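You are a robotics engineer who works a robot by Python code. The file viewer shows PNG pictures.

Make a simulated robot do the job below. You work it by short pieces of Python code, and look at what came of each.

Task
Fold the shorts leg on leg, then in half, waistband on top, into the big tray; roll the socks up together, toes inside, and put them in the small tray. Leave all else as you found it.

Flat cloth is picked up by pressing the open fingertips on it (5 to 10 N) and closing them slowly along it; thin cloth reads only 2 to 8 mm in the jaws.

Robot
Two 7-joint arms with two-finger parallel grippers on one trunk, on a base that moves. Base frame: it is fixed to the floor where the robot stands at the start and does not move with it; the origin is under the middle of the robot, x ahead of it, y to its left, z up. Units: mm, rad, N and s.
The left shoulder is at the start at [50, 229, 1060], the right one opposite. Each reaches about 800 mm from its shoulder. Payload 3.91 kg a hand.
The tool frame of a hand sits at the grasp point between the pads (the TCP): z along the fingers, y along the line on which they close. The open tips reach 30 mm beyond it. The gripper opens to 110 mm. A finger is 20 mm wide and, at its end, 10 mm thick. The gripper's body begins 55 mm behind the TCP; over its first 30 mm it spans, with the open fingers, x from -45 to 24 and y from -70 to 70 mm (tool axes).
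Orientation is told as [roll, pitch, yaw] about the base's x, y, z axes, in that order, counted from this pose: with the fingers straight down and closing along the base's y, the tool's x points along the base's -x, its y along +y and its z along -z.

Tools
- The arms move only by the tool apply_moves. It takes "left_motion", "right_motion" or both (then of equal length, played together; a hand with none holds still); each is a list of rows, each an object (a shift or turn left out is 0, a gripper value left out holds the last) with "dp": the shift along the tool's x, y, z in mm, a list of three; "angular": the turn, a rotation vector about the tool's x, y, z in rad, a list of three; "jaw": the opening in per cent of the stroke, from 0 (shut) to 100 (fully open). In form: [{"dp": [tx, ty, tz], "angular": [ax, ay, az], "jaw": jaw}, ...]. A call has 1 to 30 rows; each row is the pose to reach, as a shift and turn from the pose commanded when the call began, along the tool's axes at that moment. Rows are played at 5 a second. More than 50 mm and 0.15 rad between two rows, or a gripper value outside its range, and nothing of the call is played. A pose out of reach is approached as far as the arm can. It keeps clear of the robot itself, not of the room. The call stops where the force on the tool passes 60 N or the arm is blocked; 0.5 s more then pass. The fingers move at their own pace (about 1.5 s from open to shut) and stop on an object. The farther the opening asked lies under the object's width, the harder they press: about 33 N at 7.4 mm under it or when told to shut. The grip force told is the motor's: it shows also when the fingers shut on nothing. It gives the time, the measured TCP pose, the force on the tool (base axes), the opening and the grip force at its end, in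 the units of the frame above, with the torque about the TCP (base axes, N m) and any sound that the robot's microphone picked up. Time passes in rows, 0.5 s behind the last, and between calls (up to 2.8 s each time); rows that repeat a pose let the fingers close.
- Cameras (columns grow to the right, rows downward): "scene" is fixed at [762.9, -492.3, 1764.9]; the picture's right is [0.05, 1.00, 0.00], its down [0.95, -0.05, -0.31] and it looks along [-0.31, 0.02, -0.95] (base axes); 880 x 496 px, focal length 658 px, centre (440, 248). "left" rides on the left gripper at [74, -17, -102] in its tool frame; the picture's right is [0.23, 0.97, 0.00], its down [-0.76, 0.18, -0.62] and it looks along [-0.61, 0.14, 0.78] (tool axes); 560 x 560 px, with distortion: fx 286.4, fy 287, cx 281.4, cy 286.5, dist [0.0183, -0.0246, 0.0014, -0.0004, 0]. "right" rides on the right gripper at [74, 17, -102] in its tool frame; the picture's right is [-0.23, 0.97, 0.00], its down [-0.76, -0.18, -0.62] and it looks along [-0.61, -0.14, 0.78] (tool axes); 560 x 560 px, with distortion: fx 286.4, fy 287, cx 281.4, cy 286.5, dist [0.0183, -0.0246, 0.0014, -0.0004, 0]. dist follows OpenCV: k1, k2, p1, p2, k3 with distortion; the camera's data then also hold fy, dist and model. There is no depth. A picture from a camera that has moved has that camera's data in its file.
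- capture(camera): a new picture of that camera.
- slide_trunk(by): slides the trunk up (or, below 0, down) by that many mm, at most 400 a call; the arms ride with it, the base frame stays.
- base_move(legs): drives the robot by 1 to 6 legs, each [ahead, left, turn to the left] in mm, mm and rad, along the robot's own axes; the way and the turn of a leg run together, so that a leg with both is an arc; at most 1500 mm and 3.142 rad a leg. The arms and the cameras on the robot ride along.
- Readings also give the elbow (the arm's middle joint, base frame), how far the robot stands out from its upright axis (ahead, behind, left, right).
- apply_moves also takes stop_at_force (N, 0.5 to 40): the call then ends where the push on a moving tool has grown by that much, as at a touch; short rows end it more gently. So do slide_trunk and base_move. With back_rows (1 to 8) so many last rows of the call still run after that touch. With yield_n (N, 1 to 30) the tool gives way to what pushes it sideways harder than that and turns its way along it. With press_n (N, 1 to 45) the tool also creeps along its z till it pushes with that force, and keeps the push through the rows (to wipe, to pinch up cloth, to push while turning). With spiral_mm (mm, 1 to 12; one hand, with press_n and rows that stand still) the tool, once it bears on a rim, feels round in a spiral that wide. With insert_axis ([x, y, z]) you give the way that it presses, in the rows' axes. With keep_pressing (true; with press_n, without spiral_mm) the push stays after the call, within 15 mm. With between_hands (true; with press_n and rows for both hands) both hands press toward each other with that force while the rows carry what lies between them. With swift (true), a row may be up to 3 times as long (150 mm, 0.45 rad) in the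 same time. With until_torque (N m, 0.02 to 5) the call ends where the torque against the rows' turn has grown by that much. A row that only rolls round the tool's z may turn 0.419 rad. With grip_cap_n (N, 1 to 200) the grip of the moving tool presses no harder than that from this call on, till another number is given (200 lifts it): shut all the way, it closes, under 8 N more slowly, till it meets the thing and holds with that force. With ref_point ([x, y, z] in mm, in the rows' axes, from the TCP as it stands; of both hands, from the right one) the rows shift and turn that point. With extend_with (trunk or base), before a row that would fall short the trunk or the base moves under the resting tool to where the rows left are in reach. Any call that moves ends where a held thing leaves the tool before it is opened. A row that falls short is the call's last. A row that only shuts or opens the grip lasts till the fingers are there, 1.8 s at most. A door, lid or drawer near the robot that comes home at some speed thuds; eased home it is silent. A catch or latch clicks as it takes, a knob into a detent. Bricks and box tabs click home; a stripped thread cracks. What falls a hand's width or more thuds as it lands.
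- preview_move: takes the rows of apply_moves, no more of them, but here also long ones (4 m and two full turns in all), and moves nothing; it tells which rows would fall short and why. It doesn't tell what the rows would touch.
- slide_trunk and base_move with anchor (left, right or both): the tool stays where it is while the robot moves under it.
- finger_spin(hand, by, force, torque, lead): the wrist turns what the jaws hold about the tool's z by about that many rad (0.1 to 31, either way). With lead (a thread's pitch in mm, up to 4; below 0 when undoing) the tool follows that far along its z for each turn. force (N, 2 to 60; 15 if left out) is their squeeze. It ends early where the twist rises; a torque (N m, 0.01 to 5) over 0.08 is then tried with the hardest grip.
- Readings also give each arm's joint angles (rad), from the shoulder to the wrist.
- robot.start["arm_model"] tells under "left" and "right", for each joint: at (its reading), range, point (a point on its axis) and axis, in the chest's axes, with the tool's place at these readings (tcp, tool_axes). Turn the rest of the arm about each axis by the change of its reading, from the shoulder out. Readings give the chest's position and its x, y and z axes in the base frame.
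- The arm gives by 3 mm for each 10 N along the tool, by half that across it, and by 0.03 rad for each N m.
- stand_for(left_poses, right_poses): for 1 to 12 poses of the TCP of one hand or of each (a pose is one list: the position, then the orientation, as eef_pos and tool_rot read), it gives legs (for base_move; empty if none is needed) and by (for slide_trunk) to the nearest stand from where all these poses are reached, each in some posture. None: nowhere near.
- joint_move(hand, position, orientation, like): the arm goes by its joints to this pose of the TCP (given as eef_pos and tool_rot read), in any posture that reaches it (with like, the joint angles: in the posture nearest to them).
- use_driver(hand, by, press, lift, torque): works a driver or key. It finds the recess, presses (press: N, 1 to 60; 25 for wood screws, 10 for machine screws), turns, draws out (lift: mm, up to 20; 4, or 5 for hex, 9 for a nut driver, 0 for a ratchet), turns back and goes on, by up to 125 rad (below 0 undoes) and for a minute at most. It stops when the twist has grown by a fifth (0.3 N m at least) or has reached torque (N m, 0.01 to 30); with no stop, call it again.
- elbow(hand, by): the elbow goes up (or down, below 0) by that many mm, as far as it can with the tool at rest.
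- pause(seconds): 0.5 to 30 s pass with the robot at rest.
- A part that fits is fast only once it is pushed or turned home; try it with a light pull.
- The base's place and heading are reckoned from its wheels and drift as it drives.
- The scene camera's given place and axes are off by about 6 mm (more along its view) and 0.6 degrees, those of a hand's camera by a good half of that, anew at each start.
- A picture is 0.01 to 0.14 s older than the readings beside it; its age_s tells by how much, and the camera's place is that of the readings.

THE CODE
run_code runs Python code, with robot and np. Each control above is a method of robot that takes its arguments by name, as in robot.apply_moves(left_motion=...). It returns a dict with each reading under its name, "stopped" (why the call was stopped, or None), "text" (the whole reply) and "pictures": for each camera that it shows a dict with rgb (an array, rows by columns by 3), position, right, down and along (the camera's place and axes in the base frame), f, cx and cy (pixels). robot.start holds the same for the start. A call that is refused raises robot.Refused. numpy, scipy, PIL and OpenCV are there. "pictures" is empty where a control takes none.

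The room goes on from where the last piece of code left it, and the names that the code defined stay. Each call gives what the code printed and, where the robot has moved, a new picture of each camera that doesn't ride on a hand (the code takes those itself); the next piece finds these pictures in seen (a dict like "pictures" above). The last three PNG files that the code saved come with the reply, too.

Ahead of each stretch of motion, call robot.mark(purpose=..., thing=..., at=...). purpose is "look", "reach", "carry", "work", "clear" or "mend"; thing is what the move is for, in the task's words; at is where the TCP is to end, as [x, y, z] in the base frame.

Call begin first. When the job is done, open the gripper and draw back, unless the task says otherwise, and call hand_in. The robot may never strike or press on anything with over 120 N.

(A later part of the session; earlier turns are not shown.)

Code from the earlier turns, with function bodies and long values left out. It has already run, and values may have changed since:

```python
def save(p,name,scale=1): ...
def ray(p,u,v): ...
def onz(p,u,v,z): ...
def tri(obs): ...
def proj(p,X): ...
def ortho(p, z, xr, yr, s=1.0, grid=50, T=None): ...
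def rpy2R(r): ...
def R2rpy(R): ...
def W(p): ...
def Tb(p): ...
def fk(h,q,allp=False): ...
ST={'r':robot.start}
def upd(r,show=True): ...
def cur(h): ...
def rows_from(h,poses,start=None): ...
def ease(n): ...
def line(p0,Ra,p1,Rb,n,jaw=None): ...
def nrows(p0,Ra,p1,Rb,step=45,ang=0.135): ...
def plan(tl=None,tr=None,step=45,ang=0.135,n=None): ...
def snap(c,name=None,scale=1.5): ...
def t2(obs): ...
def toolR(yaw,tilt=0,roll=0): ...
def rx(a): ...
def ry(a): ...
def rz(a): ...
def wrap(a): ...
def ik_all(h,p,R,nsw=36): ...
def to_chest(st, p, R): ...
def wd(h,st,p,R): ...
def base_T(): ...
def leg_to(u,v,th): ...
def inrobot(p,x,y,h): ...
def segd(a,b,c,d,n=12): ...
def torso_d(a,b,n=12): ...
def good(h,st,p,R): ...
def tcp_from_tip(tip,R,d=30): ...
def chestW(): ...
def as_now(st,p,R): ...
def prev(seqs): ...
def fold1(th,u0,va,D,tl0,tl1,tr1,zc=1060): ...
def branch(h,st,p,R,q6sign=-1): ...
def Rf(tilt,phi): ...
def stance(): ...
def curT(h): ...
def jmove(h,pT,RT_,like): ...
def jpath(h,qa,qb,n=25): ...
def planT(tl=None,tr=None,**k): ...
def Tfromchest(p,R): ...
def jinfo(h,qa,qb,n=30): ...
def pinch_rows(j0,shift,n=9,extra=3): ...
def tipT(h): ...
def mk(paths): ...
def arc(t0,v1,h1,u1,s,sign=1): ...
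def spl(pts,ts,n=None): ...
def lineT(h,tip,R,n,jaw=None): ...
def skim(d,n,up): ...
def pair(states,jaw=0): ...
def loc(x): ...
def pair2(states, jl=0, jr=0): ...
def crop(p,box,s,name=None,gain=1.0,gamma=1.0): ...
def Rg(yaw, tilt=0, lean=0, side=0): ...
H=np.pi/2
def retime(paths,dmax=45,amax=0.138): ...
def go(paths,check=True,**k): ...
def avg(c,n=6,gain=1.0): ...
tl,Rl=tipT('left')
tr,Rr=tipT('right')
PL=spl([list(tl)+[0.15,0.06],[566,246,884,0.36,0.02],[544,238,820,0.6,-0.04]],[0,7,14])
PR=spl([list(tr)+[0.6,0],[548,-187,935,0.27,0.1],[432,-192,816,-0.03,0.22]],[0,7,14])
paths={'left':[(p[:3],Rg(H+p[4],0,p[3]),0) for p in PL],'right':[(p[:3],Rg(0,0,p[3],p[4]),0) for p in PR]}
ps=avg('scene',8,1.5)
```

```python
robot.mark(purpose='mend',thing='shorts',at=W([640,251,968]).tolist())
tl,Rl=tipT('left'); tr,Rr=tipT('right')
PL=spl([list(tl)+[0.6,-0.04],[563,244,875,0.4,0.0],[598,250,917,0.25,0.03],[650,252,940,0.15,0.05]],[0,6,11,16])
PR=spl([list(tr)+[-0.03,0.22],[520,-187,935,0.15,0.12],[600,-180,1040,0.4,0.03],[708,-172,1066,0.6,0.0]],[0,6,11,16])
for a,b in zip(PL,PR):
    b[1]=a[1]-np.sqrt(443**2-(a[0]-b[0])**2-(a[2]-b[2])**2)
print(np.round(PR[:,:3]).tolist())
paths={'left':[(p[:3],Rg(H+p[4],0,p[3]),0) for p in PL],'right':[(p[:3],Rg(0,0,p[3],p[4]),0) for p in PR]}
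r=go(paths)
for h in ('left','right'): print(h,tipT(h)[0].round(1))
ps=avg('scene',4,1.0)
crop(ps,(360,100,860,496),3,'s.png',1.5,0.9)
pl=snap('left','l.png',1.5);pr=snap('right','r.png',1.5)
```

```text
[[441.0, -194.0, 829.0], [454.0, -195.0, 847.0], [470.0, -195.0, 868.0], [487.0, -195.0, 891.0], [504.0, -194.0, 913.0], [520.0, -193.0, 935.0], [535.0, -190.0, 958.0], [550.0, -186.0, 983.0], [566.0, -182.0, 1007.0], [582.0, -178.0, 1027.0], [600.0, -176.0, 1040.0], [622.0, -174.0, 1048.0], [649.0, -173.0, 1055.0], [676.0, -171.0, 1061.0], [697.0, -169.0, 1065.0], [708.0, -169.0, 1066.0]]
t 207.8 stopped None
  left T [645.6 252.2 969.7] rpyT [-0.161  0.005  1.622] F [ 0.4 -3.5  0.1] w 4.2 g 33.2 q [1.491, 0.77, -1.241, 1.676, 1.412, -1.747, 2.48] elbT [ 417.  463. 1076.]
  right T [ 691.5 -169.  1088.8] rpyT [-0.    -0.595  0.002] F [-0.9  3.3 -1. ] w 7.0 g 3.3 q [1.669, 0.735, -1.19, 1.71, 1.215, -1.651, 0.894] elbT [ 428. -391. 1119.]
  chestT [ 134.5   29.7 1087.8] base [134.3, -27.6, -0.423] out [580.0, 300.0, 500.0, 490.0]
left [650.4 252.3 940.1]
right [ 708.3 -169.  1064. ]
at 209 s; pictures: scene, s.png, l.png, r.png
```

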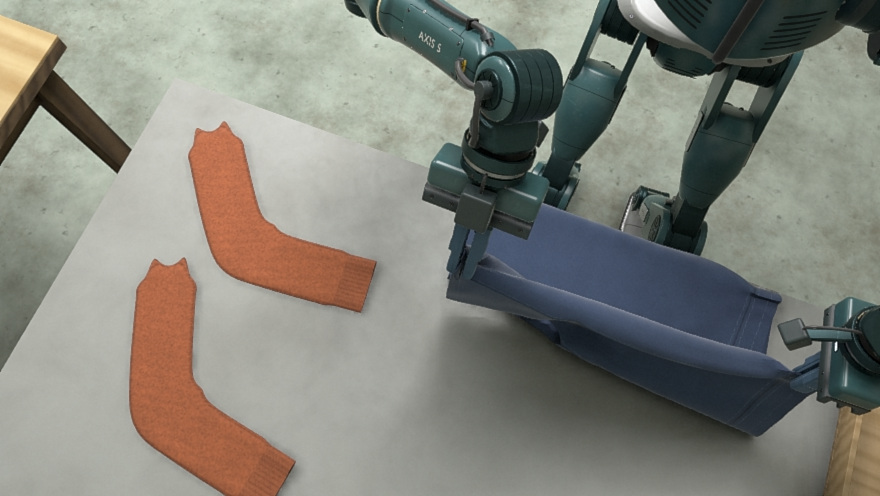

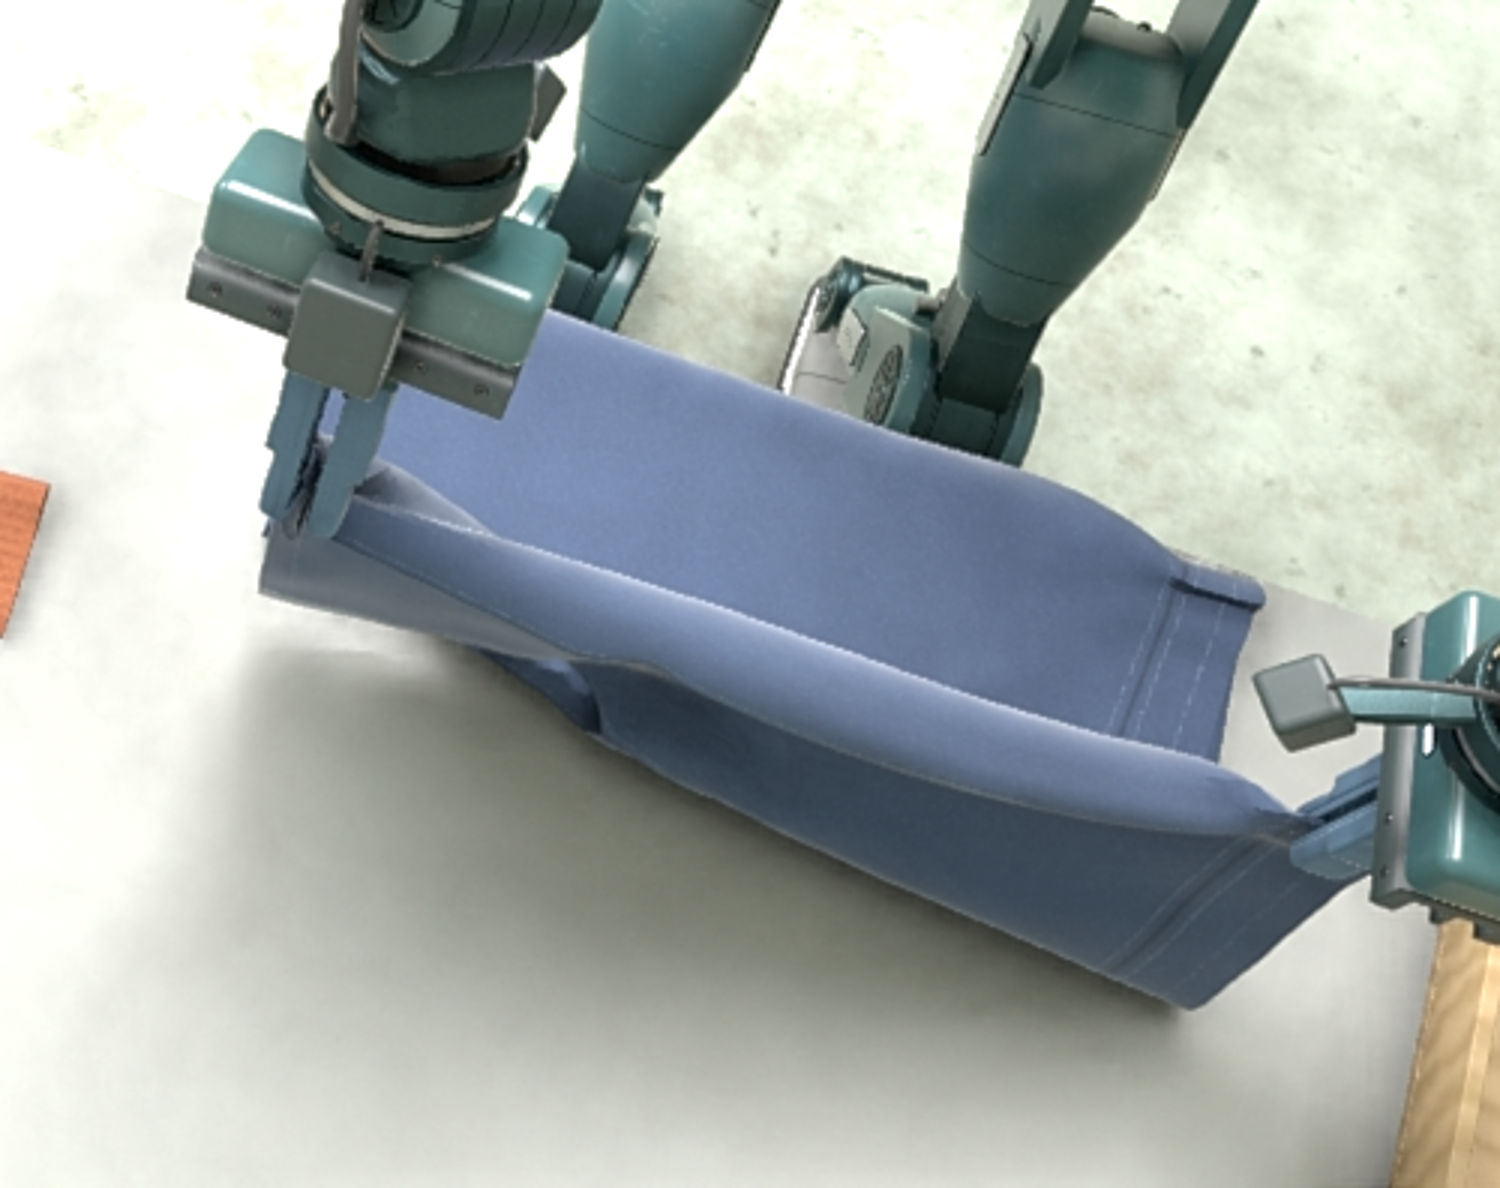

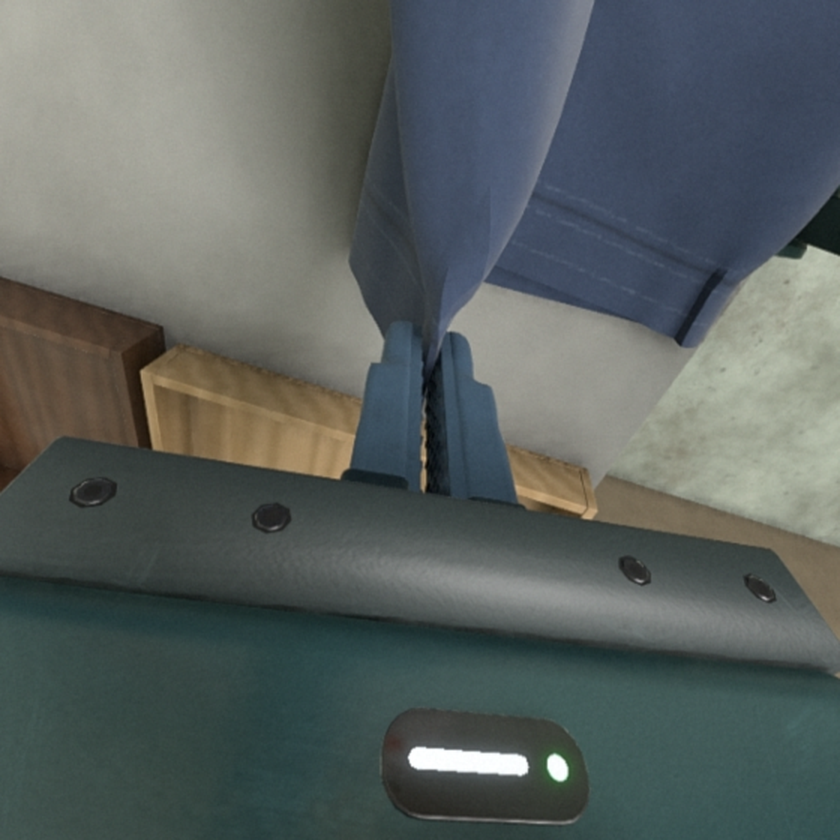

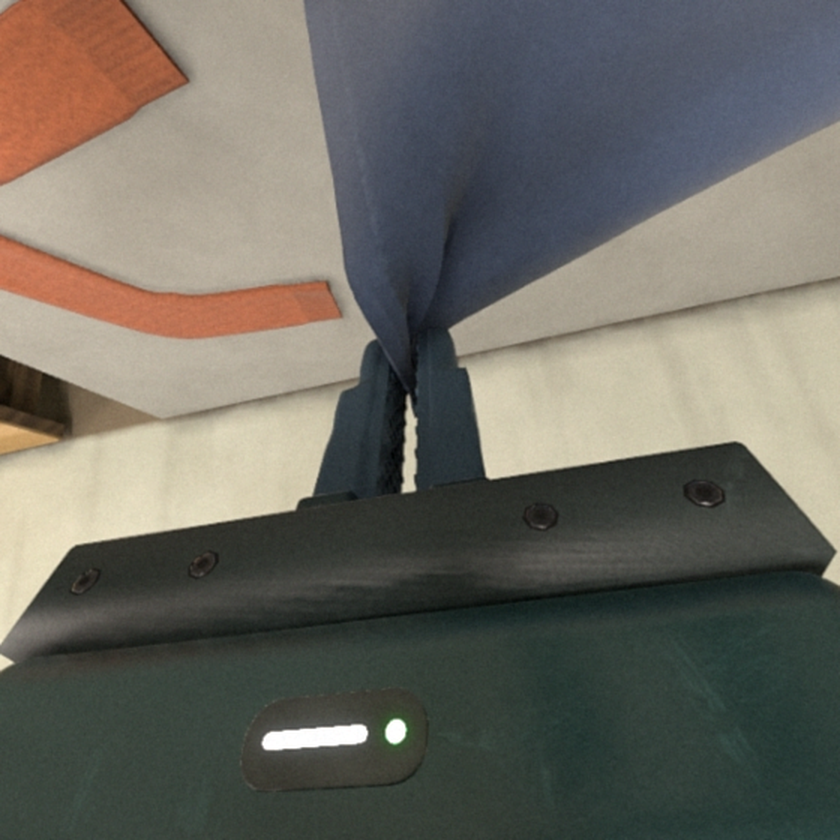

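```python
robot.mark(purpose='work',thing='shorts',at=W([538,238,845]).tolist())
tl,Rl=tipT('left'); tr,Rr=tipT('right')
PL=spl([list(tl)+[0.15,0.05],[632,251,926,0.2,0.04],[584,245,882,0.42,0.0],[554,238,820,0.68,-0.04]],[0,4,10,16])
PR=spl([list(tr)+[0.6,0.0],[678,-180,1022,0.58,0.0],[580,-190,918,0.42,0.1],[484,-195,820,0.22,0.22]],[0,4,10,16])
for a,b in zip(PL,PR):
    b[1]=a[1]-np.sqrt(441**2-(a[0]-b[0])**2-(a[2]-b[2])**2)
print(np.round(PR[:,:3]).tolist())
paths={'left':[(p[:3],Rg(H+p[4],0,p[3]),0) for p in PL],'right':[(p[:3],Rg(0,0,p[3],p[4]),0) for p in PR]}
r=go(paths)
for h in ('left','right'): print(h,tipT(h)[0].round(1))
ps=avg('scene',6,1.5)
ortho(ps,810,(380,760),(-260,300),2.6,20,T=W).save('os.png')
pl=snap('left','l.png',1.5);pr=snap('right','r.png',1.5)
```

```text
[[704.0, -169.0, 1058.0], [697.0, -171.0, 1047.0], [688.0, -174.0, 1035.0], [678.0, -177.0, 1022.0], [666.0, -180.0, 1008.0], [651.0, -183.0, 991.0], [634.0, -187.0, 973.0], [615.0, -190.0, 954.0], [597.0, -193.0, 936.0], [580.0, -195.0, 918.0], [562.0, -196.0, 899.0], [542.0, -197.0, 879.0], [522.0, -198.0, 858.0], [504.0, -198.0, 840.0], [491.0, -198.0, 827.0], [484.0, -197.0, 820.0]]
t 212.9 stopped None
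  left T [534.2 238.5 844.7] rpyT [-0.67  -0.023  1.543] F [-1.  -3.   0.1] w 4.2 g 33.3 q [1.08, 1.082, -1.454, 2.423, 0.522, -1.391, 2.937] elbT [ 326.  525. 1012.]
  right T [ 478.  -203.2  849.3] rpyT [ 0.228 -0.222 -0.054] F [0.4 4.  0.1] w 7.1 g 3.1 q [1.112, 1.335, -1.319, 2.395, 1.257, -1.211, 1.108] elbT [ 271. -495. 1051.]
  chestT [ 134.4   29.8 1087.1] base [134.3, -27.6, -0.423] out [430.0, 300.0, 550.0, 590.0]
left [552.8 238.5 821.2]
right [ 484.8 -196.8  820.8]
at 213 s; pictures: scene, os.png, l.png, r.png
```

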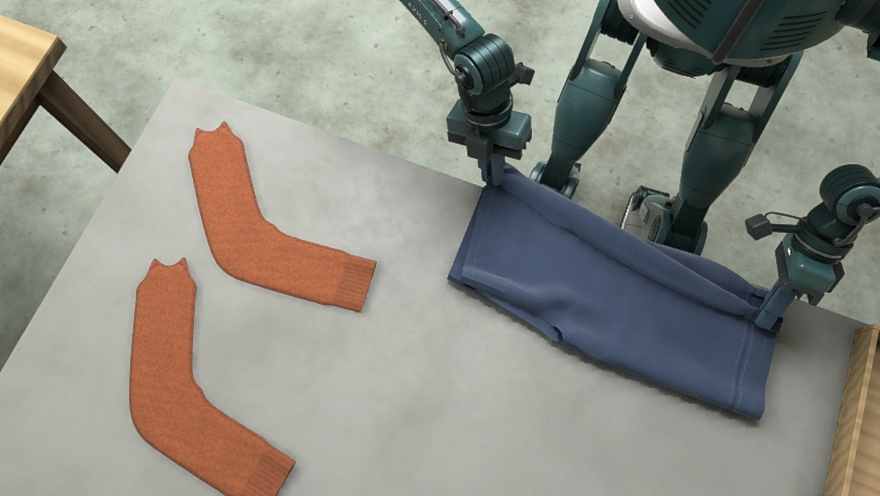

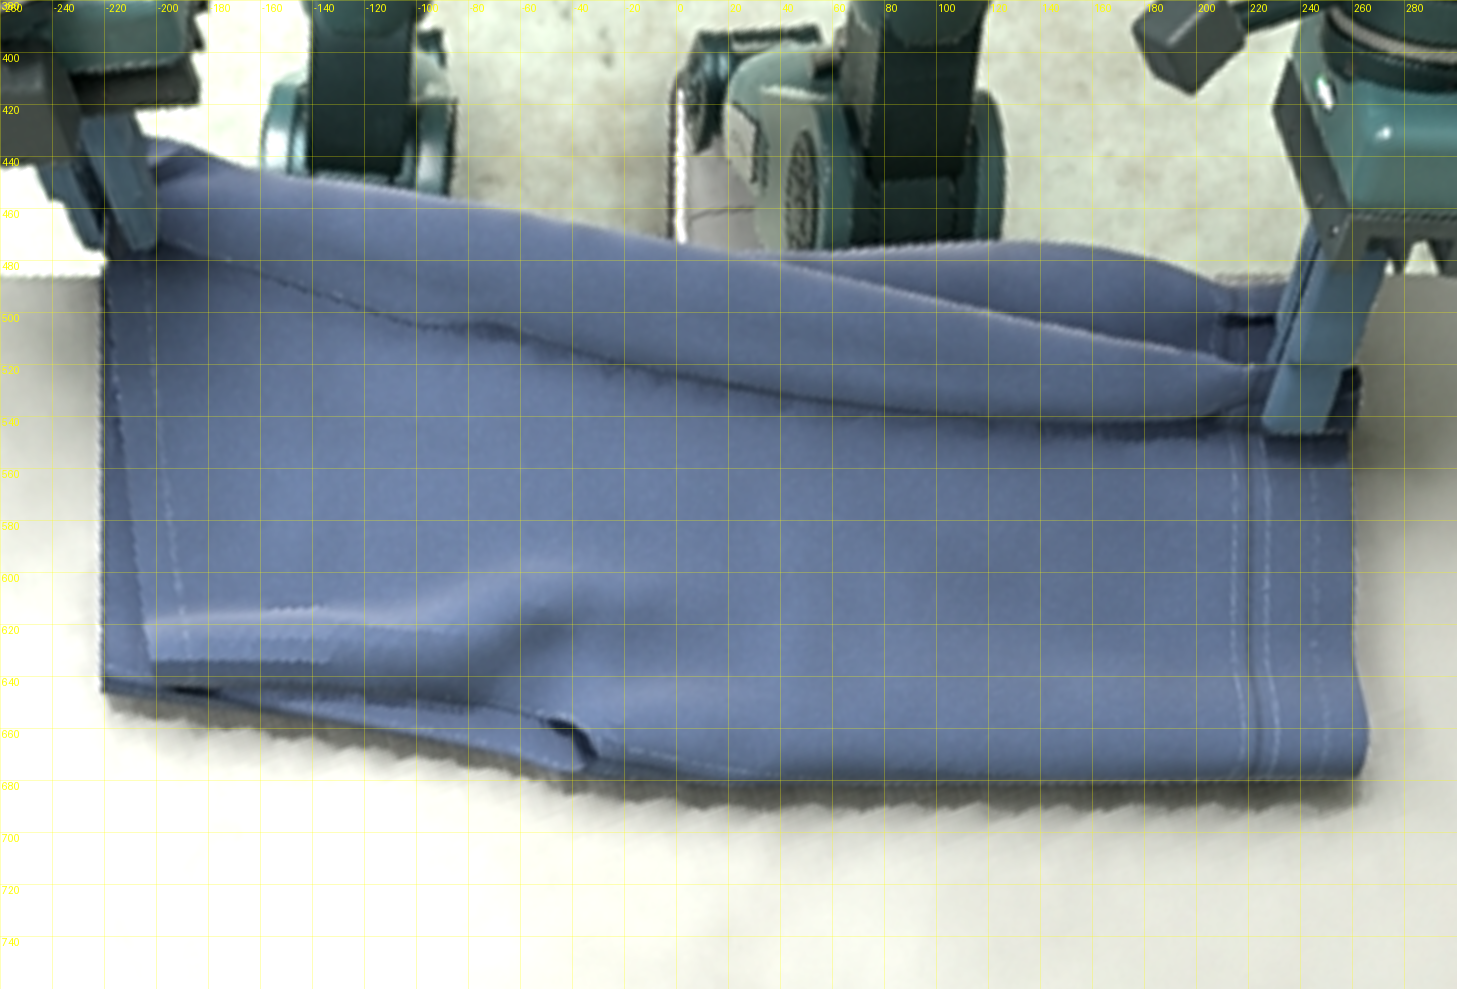

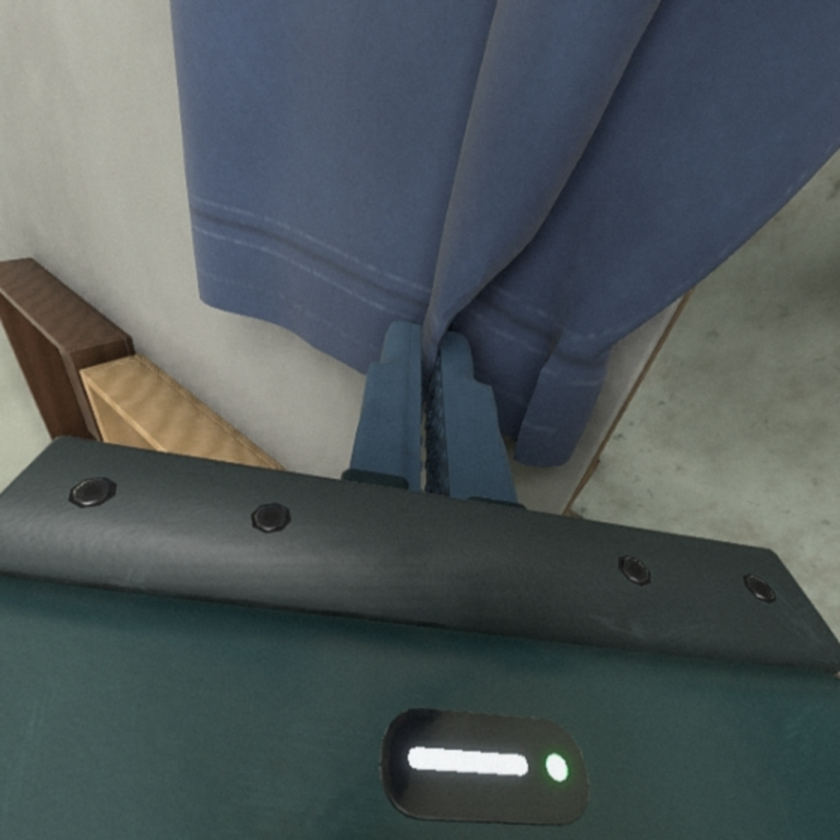

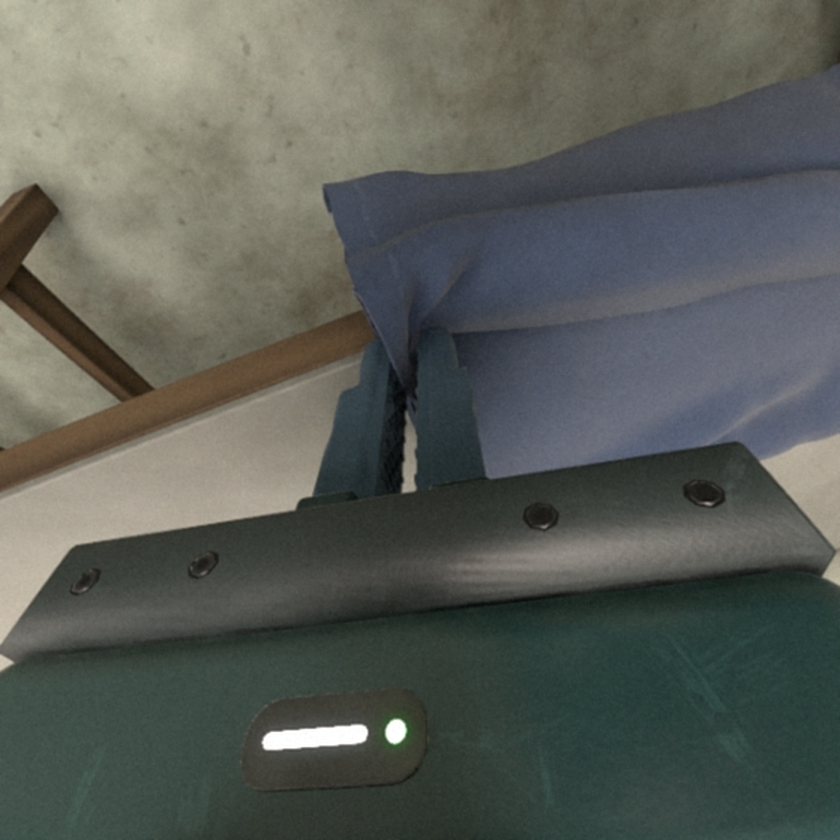

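```python
robot.mark(purpose='clear',thing='shorts',at=W([535,135,885]).tolist())
tl,Rl=tipT('left'); tr,Rr=tipT('right')
r=go({'left':[(tl,Rl,24)],'right':[(tr,Rr,32)]})
n=14
PL=spl([list(tl)+[0.68,H-0.04,24],list(tl-38*Rl[:,2]+[-6,0,0])+[0.62,H-0.08,30],[520,200,880,0.3,0.85,70],[532,135,858,0.0,0.2,95]],[0,3,8,14])
PR=spl([list(tr)+[0.22,0.22,32],list(tr-40*Rr[:,2]+[-12,0,0])+[0.15,0.22,40],[470,-200,885,0.05,0.2,60],[475,-190,890,0.0,0.15,70]],[0,3,8,14])
paths={'left':[(p[:3],Rg(p[4],0,p[3]),float(p[5])) for p in PL],'right':[(p[:3],Rg(0,0,p[3],p[4]),float(p[5])) for p in PR]}
r=go(paths)
ps=avg('scene',6,1.5)
ortho(ps,810,(380,760),(-260,300),2.6,20,T=W).save('os.png')
pl=snap('left','l.png',1.5);pr=snap('right','r.png',1.5)
```

```text
t 213.8 stopped None
  left T [535.3 238.7 844.1] rpyT [-0.674 -0.026  1.543] F [ 0.2 -0.7  1.5] w 26.2 g 0.1 q [1.079, 1.08, -1.454, 2.419, 0.517, -1.393, 2.936] elbT [ 326.  525. 1012.]
  right T [ 478.4 -204.3  848.4] rpyT [ 0.225 -0.213 -0.054] F [-0.3  0.7  0.1] w 35.0 g 0.1 q [1.112, 1.332, -1.319, 2.388, 1.264, -1.218, 1.103] elbT [ 273. -494. 1051.]
  chestT [ 134.4   29.6 1087.1] base [134.3, -27.6, -0.423] out [440.0, 300.0, 550.0, 590.0]
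NOT MOVED: left hand would fall short: row 3 (row 3: joint 4 at its end (1 is at the shoulder); short by 11.0 mm and 0.035 rad; another posture of the arm reaches the last pose; with extend_with the robot looks for a place from which the rows are in reach)
at 215 s; pictures: scene, os.png, l.png, r.png
```

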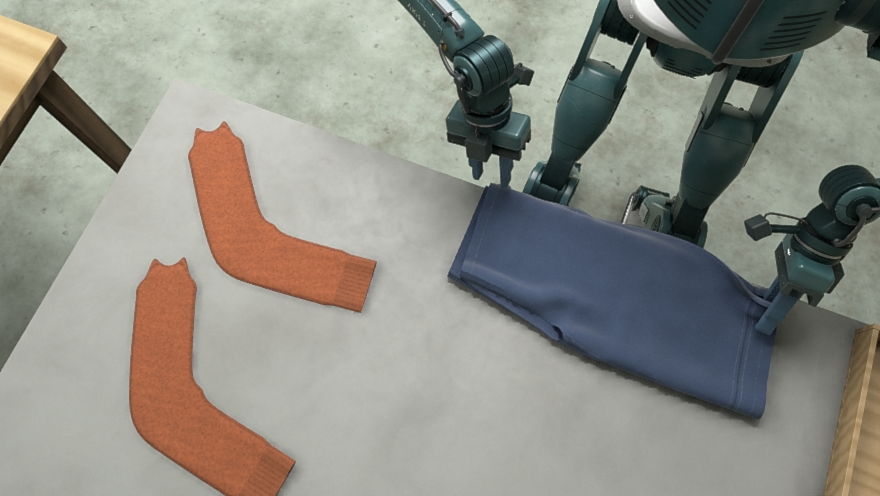

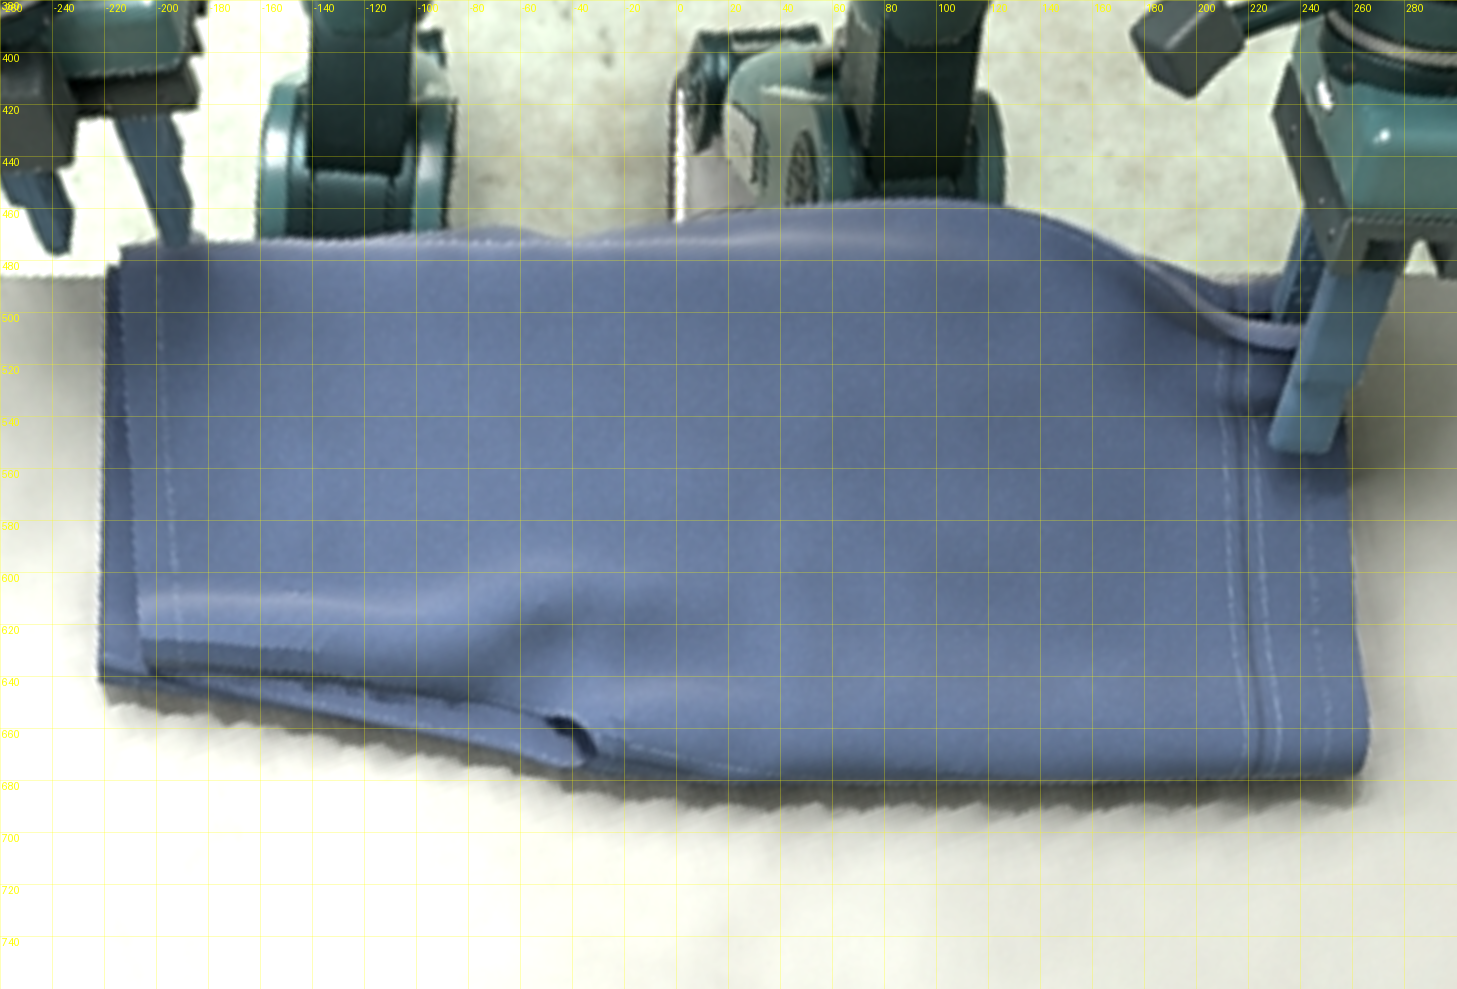

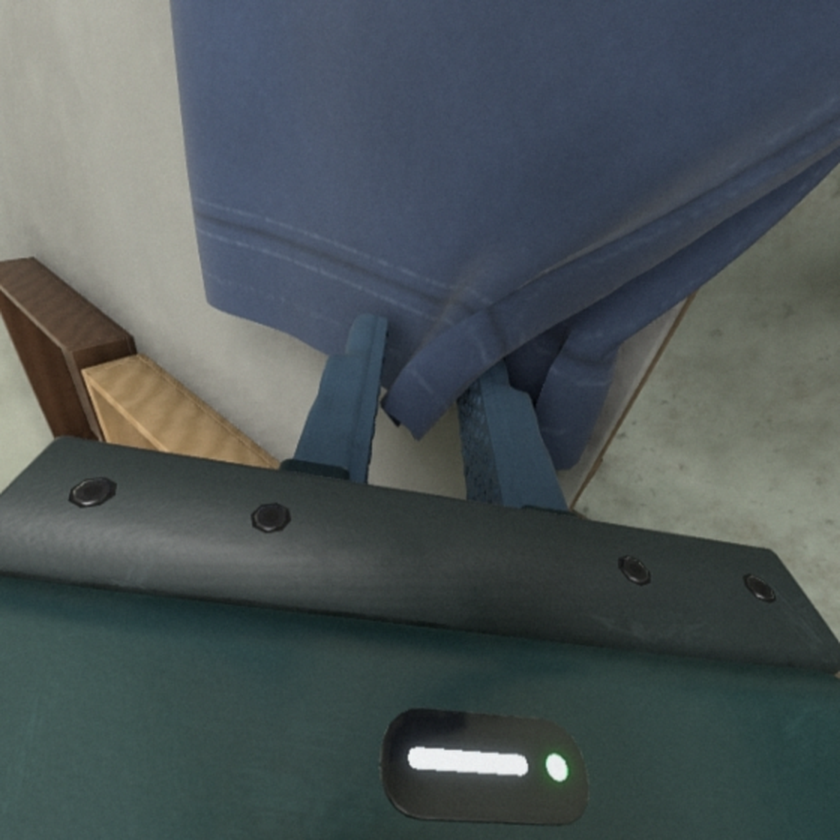

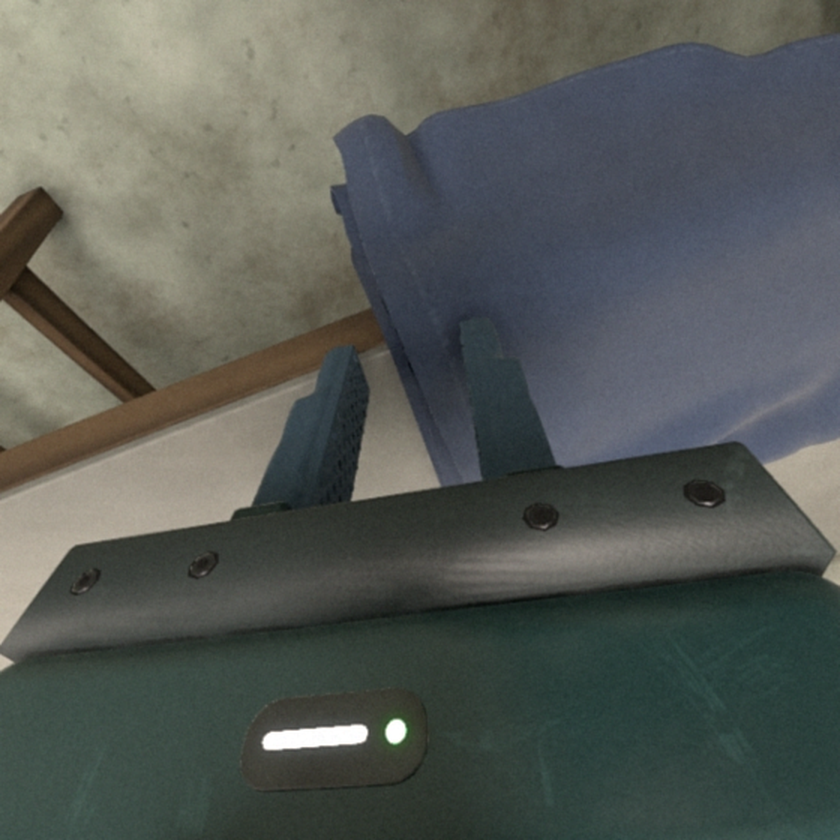

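```python
def Rh(psi,phi,rho=0.0):
    # fingers level, heading psi (0=+u), pitched down phi; camera on the left; rho rolls camera up
    z=np.array([np.cos(psi)*np.cos(phi),np.sin(psi)*np.cos(phi),-np.sin(phi)]);x=np.array([-np.sin(psi),np.cos(psi),0]);y=np.cross(z,x)
    return np.stack([x,y,z],1)@rz(rho)
print(Rh(0,0).round(2), Rh(0,0,0.5).round(2))
for h in('left','right'): print(h,ST['r'][h+'_joint angles'])
print([ (j['range']) for j in robot.start['arm_model']['right']['joints']] if 'joints' in robot.start['arm_model']['right'] else robot.start['arm_model']['right'])
import time
t0=time.time();res=[]
for th in (0,-0.25,-0.47,-0.7):
  for u0 in (30,70,110,150):
    for v0 in (-60,20,100,180,260):
      s2=(u0,v0,th,1087)
      RLg=Rg(0,0,0.1);RRg=Rh(0.15,0.25)
      pL=tcp_from_tip(np.array([710,30,812.]),RLg)
      if wd('left',s2,pL,RLg)>585: continue
      pR=tcp_from_tip(np.array([455,35,812.]),RRg)
      gl=branch('left',s2,pL,RLg);gr=good('right',s2,pR,RRg)
      if gl and gr: res.append((min(gl[0][0],gr[0][0]),th,u0,v0,round(wd('left',s2,pL,RLg)),round(gl[0][0]),round(gr[0][0]),gr[0][1].round(2).tolist()))
for x in sorted(res,reverse=True)[:15]: print(x)
print(time.time()-t0)
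```

```text
[[0. 0. 1.]
 [1. 0. 0.]
 [0. 1. 0.]] [[ 0.    0.    1.  ]
 [ 0.88 -0.48  0.  ]
 [ 0.48  0.88  0.  ]]
left [1.079, 1.08, -1.454, 2.419, 0.517, -1.393, 2.936]
right [1.112, 1.332, -1.319, 2.388, 1.264, -1.218, 1.103]
{'at': [0.49794, 1.89386, -0.11641, 2.17381, -1.10759, 1.72823, -2.61084], 'range': [[-1.15192, 2.96706], [-0.40143, 2.56563], [-2.56563, 2.56563], [0.03491, 2.51327], [-2.86234, 2.86234], [-2.00713, 2.00713], [-3.00197, 3.00197]], 'point': [[50.0, -164.6, 0.0], [50.0, -229.0, 0.0], [35.9, -317.2, 25.9], [21.5, -523.7, 94.0], [110.9, -491.0, 117.5], [283.9, -387.5, 148.7], [283.8, -387.8, 93.7]], 'axis': [[0.0, -1.0, 0.0], [-0.8786, 0.0, -0.4776], [-0.1516, -0.9483, 0.2789], [-0.3477, 0.3152, 0.883], [0.8481, 0.5074, 0.1528], [-0.5131, 0.8583, -0.0024], [-0.0023, -0.0042, -1.0]], 'slides': [False, False, False, False, False, False, False], 'tcp': [283.5, -388.3, -41.3], 'tool_axes': [[-1.0, -0.0079, 0.0023], [-0.0079, 1.0, -0.0041], [-0.0023, -0.0042, -1.0]]}
(np.float64(71.49468364788643), -0.7, 110, 260, 544, 128, 71, [1.27, 0.56, -2.1, 2.12, 2.5, 0.88, 0.32])
(np.float64(68.11563763307174), -0.47, 30, 100, 571, 126, 68, [1.4, 0.01, -2.23, 1.95, -0.27, -1.39, -2.65])
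(np.float64(64.54833229991506), -0.7, 70, 260, 574, 123, 65, [1.38, 0.42, -2.17, 2.0, -0.59, -0.89, -2.68])
(np.float64(64.50147334206733), -0.7, 30, 180, 559, 139, 65, [1.4, 0.1, -2.18, 1.88, -0.41, -1.04, -2.68])
(np.float64(63.21320142638092), -0.7, 70, 180, 525, 135, 63, [1.4, 0.14, -2.23, 2.01, -0.45, -1.14, -2.69])
(np.float64(57.74468676687263), -0.47, 70, 180, 578, 108, 58, [1.39, 0.33, -2.28, 2.15, -0.47, -1.33, -2.68])
(np.float64(56.36295754943363), -0.7, 150, 260, 516, 131, 56, [1.35, 0.58, -2.28, 2.23, 2.42, 1.0, 0.41])
(np.float64(54.66645196817916), -0.7, 110, 180, 493, 131, 55, [1.39, 0.18, -2.29, 2.13, -0.5, -1.24, -2.69])
(np.float64(48.03451862144287), -0.7, 30, 100, 521, 130, 48, [1.39, -0.16, -2.2, 1.82, -0.28, -1.2, -2.67])
(np.float64(44.772642594289465), -0.47, 110, 180, 546, 117, 45, [1.28, 0.41, -2.26, 2.26, 2.57, 1.39, 0.36])
(np.float64(44.20447129177714), -0.47, 70, 100, 536, 135, 44, [1.4, 0.0, -2.28, 2.07, -0.29, -1.52, -2.63])
(np.float64(40.65590077809986), -0.7, 70, 100, 485, 129, 41, [1.4, -0.14, -2.25, 1.95, -0.3, -1.32, -2.66])
(np.float64(39.91325751087614), -0.47, 30, 20, 541, 137, 40, [1.31, -0.2, -2.15, 1.81, -0.19, -1.45, -2.73])
(np.float64(31.250131101479983), -0.47, 150, 260, 570, 92, 31, [1.27, 0.82, -2.31, 2.36, -0.81, -1.15, -2.76])
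(np.float64(31.005940774356077), -0.7, 150, 180, 462, 128, 31, [1.38, 0.21, -2.37, 2.24, -0.56, -1.35, -2.7])
0.6840448379516602
at 215 s; pictures: none, as the robot has not moved
```

```python
res=[]
for zt in (1087,):
 for th in (0,-0.2,-0.35,-0.47,-0.6):
  for u0 in (30,60,90,120):
    for v0 in (-60,0,60,120,180,240):
      s2=(u0,v0,th,zt)
      RLg=Rg(0,0,0.1);RRg=Rh(0.15,0.25,np.pi)
      pL=tcp_from_tip(np.array([710,30,812.]),RLg)
      if wd('left',s2,pL,RLg)>580: continue
      pR=tcp_from_tip(np.array([455,35,812.]),RRg)
      gl=branch('left',s2,pL,RLg);gr=branch('right',s2,pR,RRg)
      RL3=Rg(0,0,0.4);RR3=Rh(0.3,0.6,np.pi)
      gl3=branch('left',s2,tcp_from_tip(np.array([705,30,1060.]),RL3),RL3);gr3=branch('right',s2,tcp_from_tip(np.array([489,35,1050.]),RR3),RR3)
      if gl and gr and gl3 and gr3: res.append((round(min(gl[0][0],gr[0][0],gl3[0][0],gr3[0][0])),th,u0,v0,round(wd('left',s2,pL,RLg)),round(gl[0][0]),round(gr[0][0]),round(gl3[0][0]),round(gr3[0][0]),gr[0][1].round(2).tolist(),gr3[0][1].round(2).tolist()))
for x in sorted(res,reverse=True)[:15]: print(x)
```

```text
(94, -0.6, 60, 180, 556, 131, 94, 101, 96, [1.2, 0.33, -2.04, 2.04, -0.48, -1.09, 0.23], [2.18, 0.32, -1.86, 2.03, 1.1, -0.65, -0.31])
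(87, -0.6, 30, 120, 551, 138, 87, 97, 95, [1.13, 0.14, -1.95, 1.9, -0.41, -1.13, 0.15], [1.71, 0.12, -1.41, 1.88, 0.96, -1.11, -0.54])
(75, -0.6, 90, 240, 569, 115, 75, 101, 75, [1.27, 0.55, -2.12, 2.14, -0.6, -1.0, 0.32], [2.37, 0.47, -2.1, 2.14, 1.13, -0.43, -0.33])
(72, -0.6, 90, 180, 531, 135, 72, 97, 73, [1.3, 0.31, -2.19, 2.13, -0.51, -1.22, 0.35], [2.53, 0.24, -2.14, 2.15, 0.93, -0.39, 0.12])
(63, -0.6, 60, 120, 525, 135, 63, 97, 99, [1.4, -0.01, -2.25, 2.0, -0.33, -1.34, 0.48], [1.71, 0.16, -1.39, 2.0, 0.95, -1.16, -0.48])
(62, -0.47, 60, 120, 554, 128, 62, 107, 83, [1.31, 0.15, -2.19, 2.07, -0.38, -1.41, 0.39], [2.29, 0.25, -1.9, 2.1, 1.04, -0.75, -0.03])
(62, -0.47, 30, 60, 555, 138, 62, 102, 89, [1.31, -0.07, -2.15, 1.89, -0.25, -1.42, 0.4], [1.71, 0.07, -1.4, 1.91, 0.88, -1.26, -0.39])
(54, -0.6, 30, 60, 526, 133, 54, 101, 72, [1.22, -0.11, -2.07, 1.82, -0.3, -1.28, 0.28], [1.91, -0.04, -1.55, 1.81, 1.0, -1.02, -0.33])
(53, -0.47, 90, 180, 562, 113, 61, 99, 53, [1.29, 0.41, -2.22, 2.21, -0.54, -1.33, 0.35], [2.6, 0.34, -2.22, 2.25, 0.9, -0.45, 0.19])
(53, -0.6, 120, 240, 546, 120, 58, 102, 53, [1.25, 0.6, -2.16, 2.22, -0.66, -1.05, 0.31], [2.54, 0.47, -2.23, 2.25, 1.0, -0.34, -0.11])
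(47, -0.6, 120, 180, 508, 135, 47, 94, 51, [1.3, 0.33, -2.25, 2.21, -0.56, -1.3, 0.35], [2.67, 0.22, -2.22, 2.26, 0.74, -0.34, 0.41])
(45, -0.35, 30, 0, 561, 132, 45, 108, 80, [1.22, -0.13, -2.09, 1.82, -0.23, -1.54, 0.33], [1.81, 0.0, -1.47, 1.88, 0.89, -1.31, -0.21])
(42, -0.2, 30, -60, 580, 120, 42, 115, 71, [1.12, -0.17, -2.01, 1.73, -0.23, -1.65, 0.27], [1.91, -0.05, -1.54, 1.83, 0.93, -1.36, -0.05])
(38, -0.35, 60, 60, 555, 125, 38, 114, 82, [1.48, -0.14, -2.34, 2.03, -0.11, -1.66, 0.66], [2.16, 0.21, -1.74, 2.1, 1.02, -1.03, 0.02])
(38, -0.6, 90, 120, 499, 131, 38, 98, 80, [1.48, -0.08, -2.36, 2.08, -0.3, -1.47, 0.6], [2.28, 0.18, -1.83, 2.11, 1.04, -0.73, -0.04])
at 215 s; pictures: none, as the robot has not moved
```

```python
robot.mark(purpose='clear',thing='shorts',at=W([520,235,915]).tolist())
tl,Rl=tipT('left'); tr,Rr=tipT('right')
PL=spl([list(tl)+[0.68,H-0.04,24],[508,246,830,0.3,H-0.08,30],[520,235,890,0.05,1.1,44]],[0,4,9])
PR=spl([list(tr)+[0.22,0.22,32],[488,-196,850,0.2,0.22,45],[505,-185,890,0.25,0.35,66]],[0,4,9])
paths={'left':[(p[:3],Rg(p[4],0,p[3]),float(p[5])) for p in PL],'right':[(p[:3],Rg(0,0,p[3],p[4]),float(p[5])) for p in PR]}
r=go(paths)
if r is not None and not r['stopped']:
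    robot.mark(purpose='reach',thing='shorts',at=W([668,30,880]).tolist())
    r=upd(robot.base_move(legs=[leg_to(70,170,-0.55)]))
    print(base_T(),tipT('left')[0],tipT('right')[0])
ps=avg('scene',6,1.5)
ortho(ps,810,(380,760),(-260,300),2.6,20,T=W).save('os.png')
pl=snap('left','l.png',1.5);pr=snap('right','r.png',1.5)
```

```text
t 217.6 stopped None
  left T [518.1 235.1 919.2] rpyT [-0.044 -0.026  1.098] F [-0.  -0.1 -0.1] w 46.9 g 0.0 q [1.405, 0.944, -1.304, 2.143, 1.511, -1.719, 2.269] elbT [ 377.  500. 1060.]
  right T [ 497.2 -194.4  917.1] rpyT [ 0.356 -0.243 -0.082] F [-0.9  0.1 -0.1] w 73.1 g 0.0 q [1.22, 1.353, -1.183, 2.358, 1.515, -1.229, 1.038] elbT [ 269. -497. 1065.]
  chestT [ 134.4   29.7 1087.5] base [134.3, -27.6, -0.423] out [440.0, 300.0, 530.0, 590.0]
t 219.6 stopped None
  left T [506.1 148.7 918.9] rpyT [-0.043 -0.028  0.562] F [ 0.   0.  -0.4] w 46.9 g 0.0 q [1.405, 0.944, -1.304, 2.143, 1.51, -1.719, 2.269] elbT [ 520.  449. 1060.]
  right T [ 268.8 -209.8  917.2] rpyT [ 0.356 -0.243 -0.618] F [-0.5  0.4 -0.2] w 73.1 g 0.1 q [1.22, 1.354, -1.183, 2.358, 1.515, -1.229, 1.038] elbT [ -81. -353. 1066.]
  chestT [  71.4  168.4 1087.6] base [133.4, 128.3, -0.955] out [440.0, 300.0, 530.0, 590.0]
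(np.float64(68.485616792234), np.float64(171.94816164352346), np.float64(-0.5291496351921068)) [507.45320255 148.08876708 888.93947909] [ 280.34914455 -205.2084036   889.90716797]
at 220 s; pictures: scene, os.png, l.png, r.png
```

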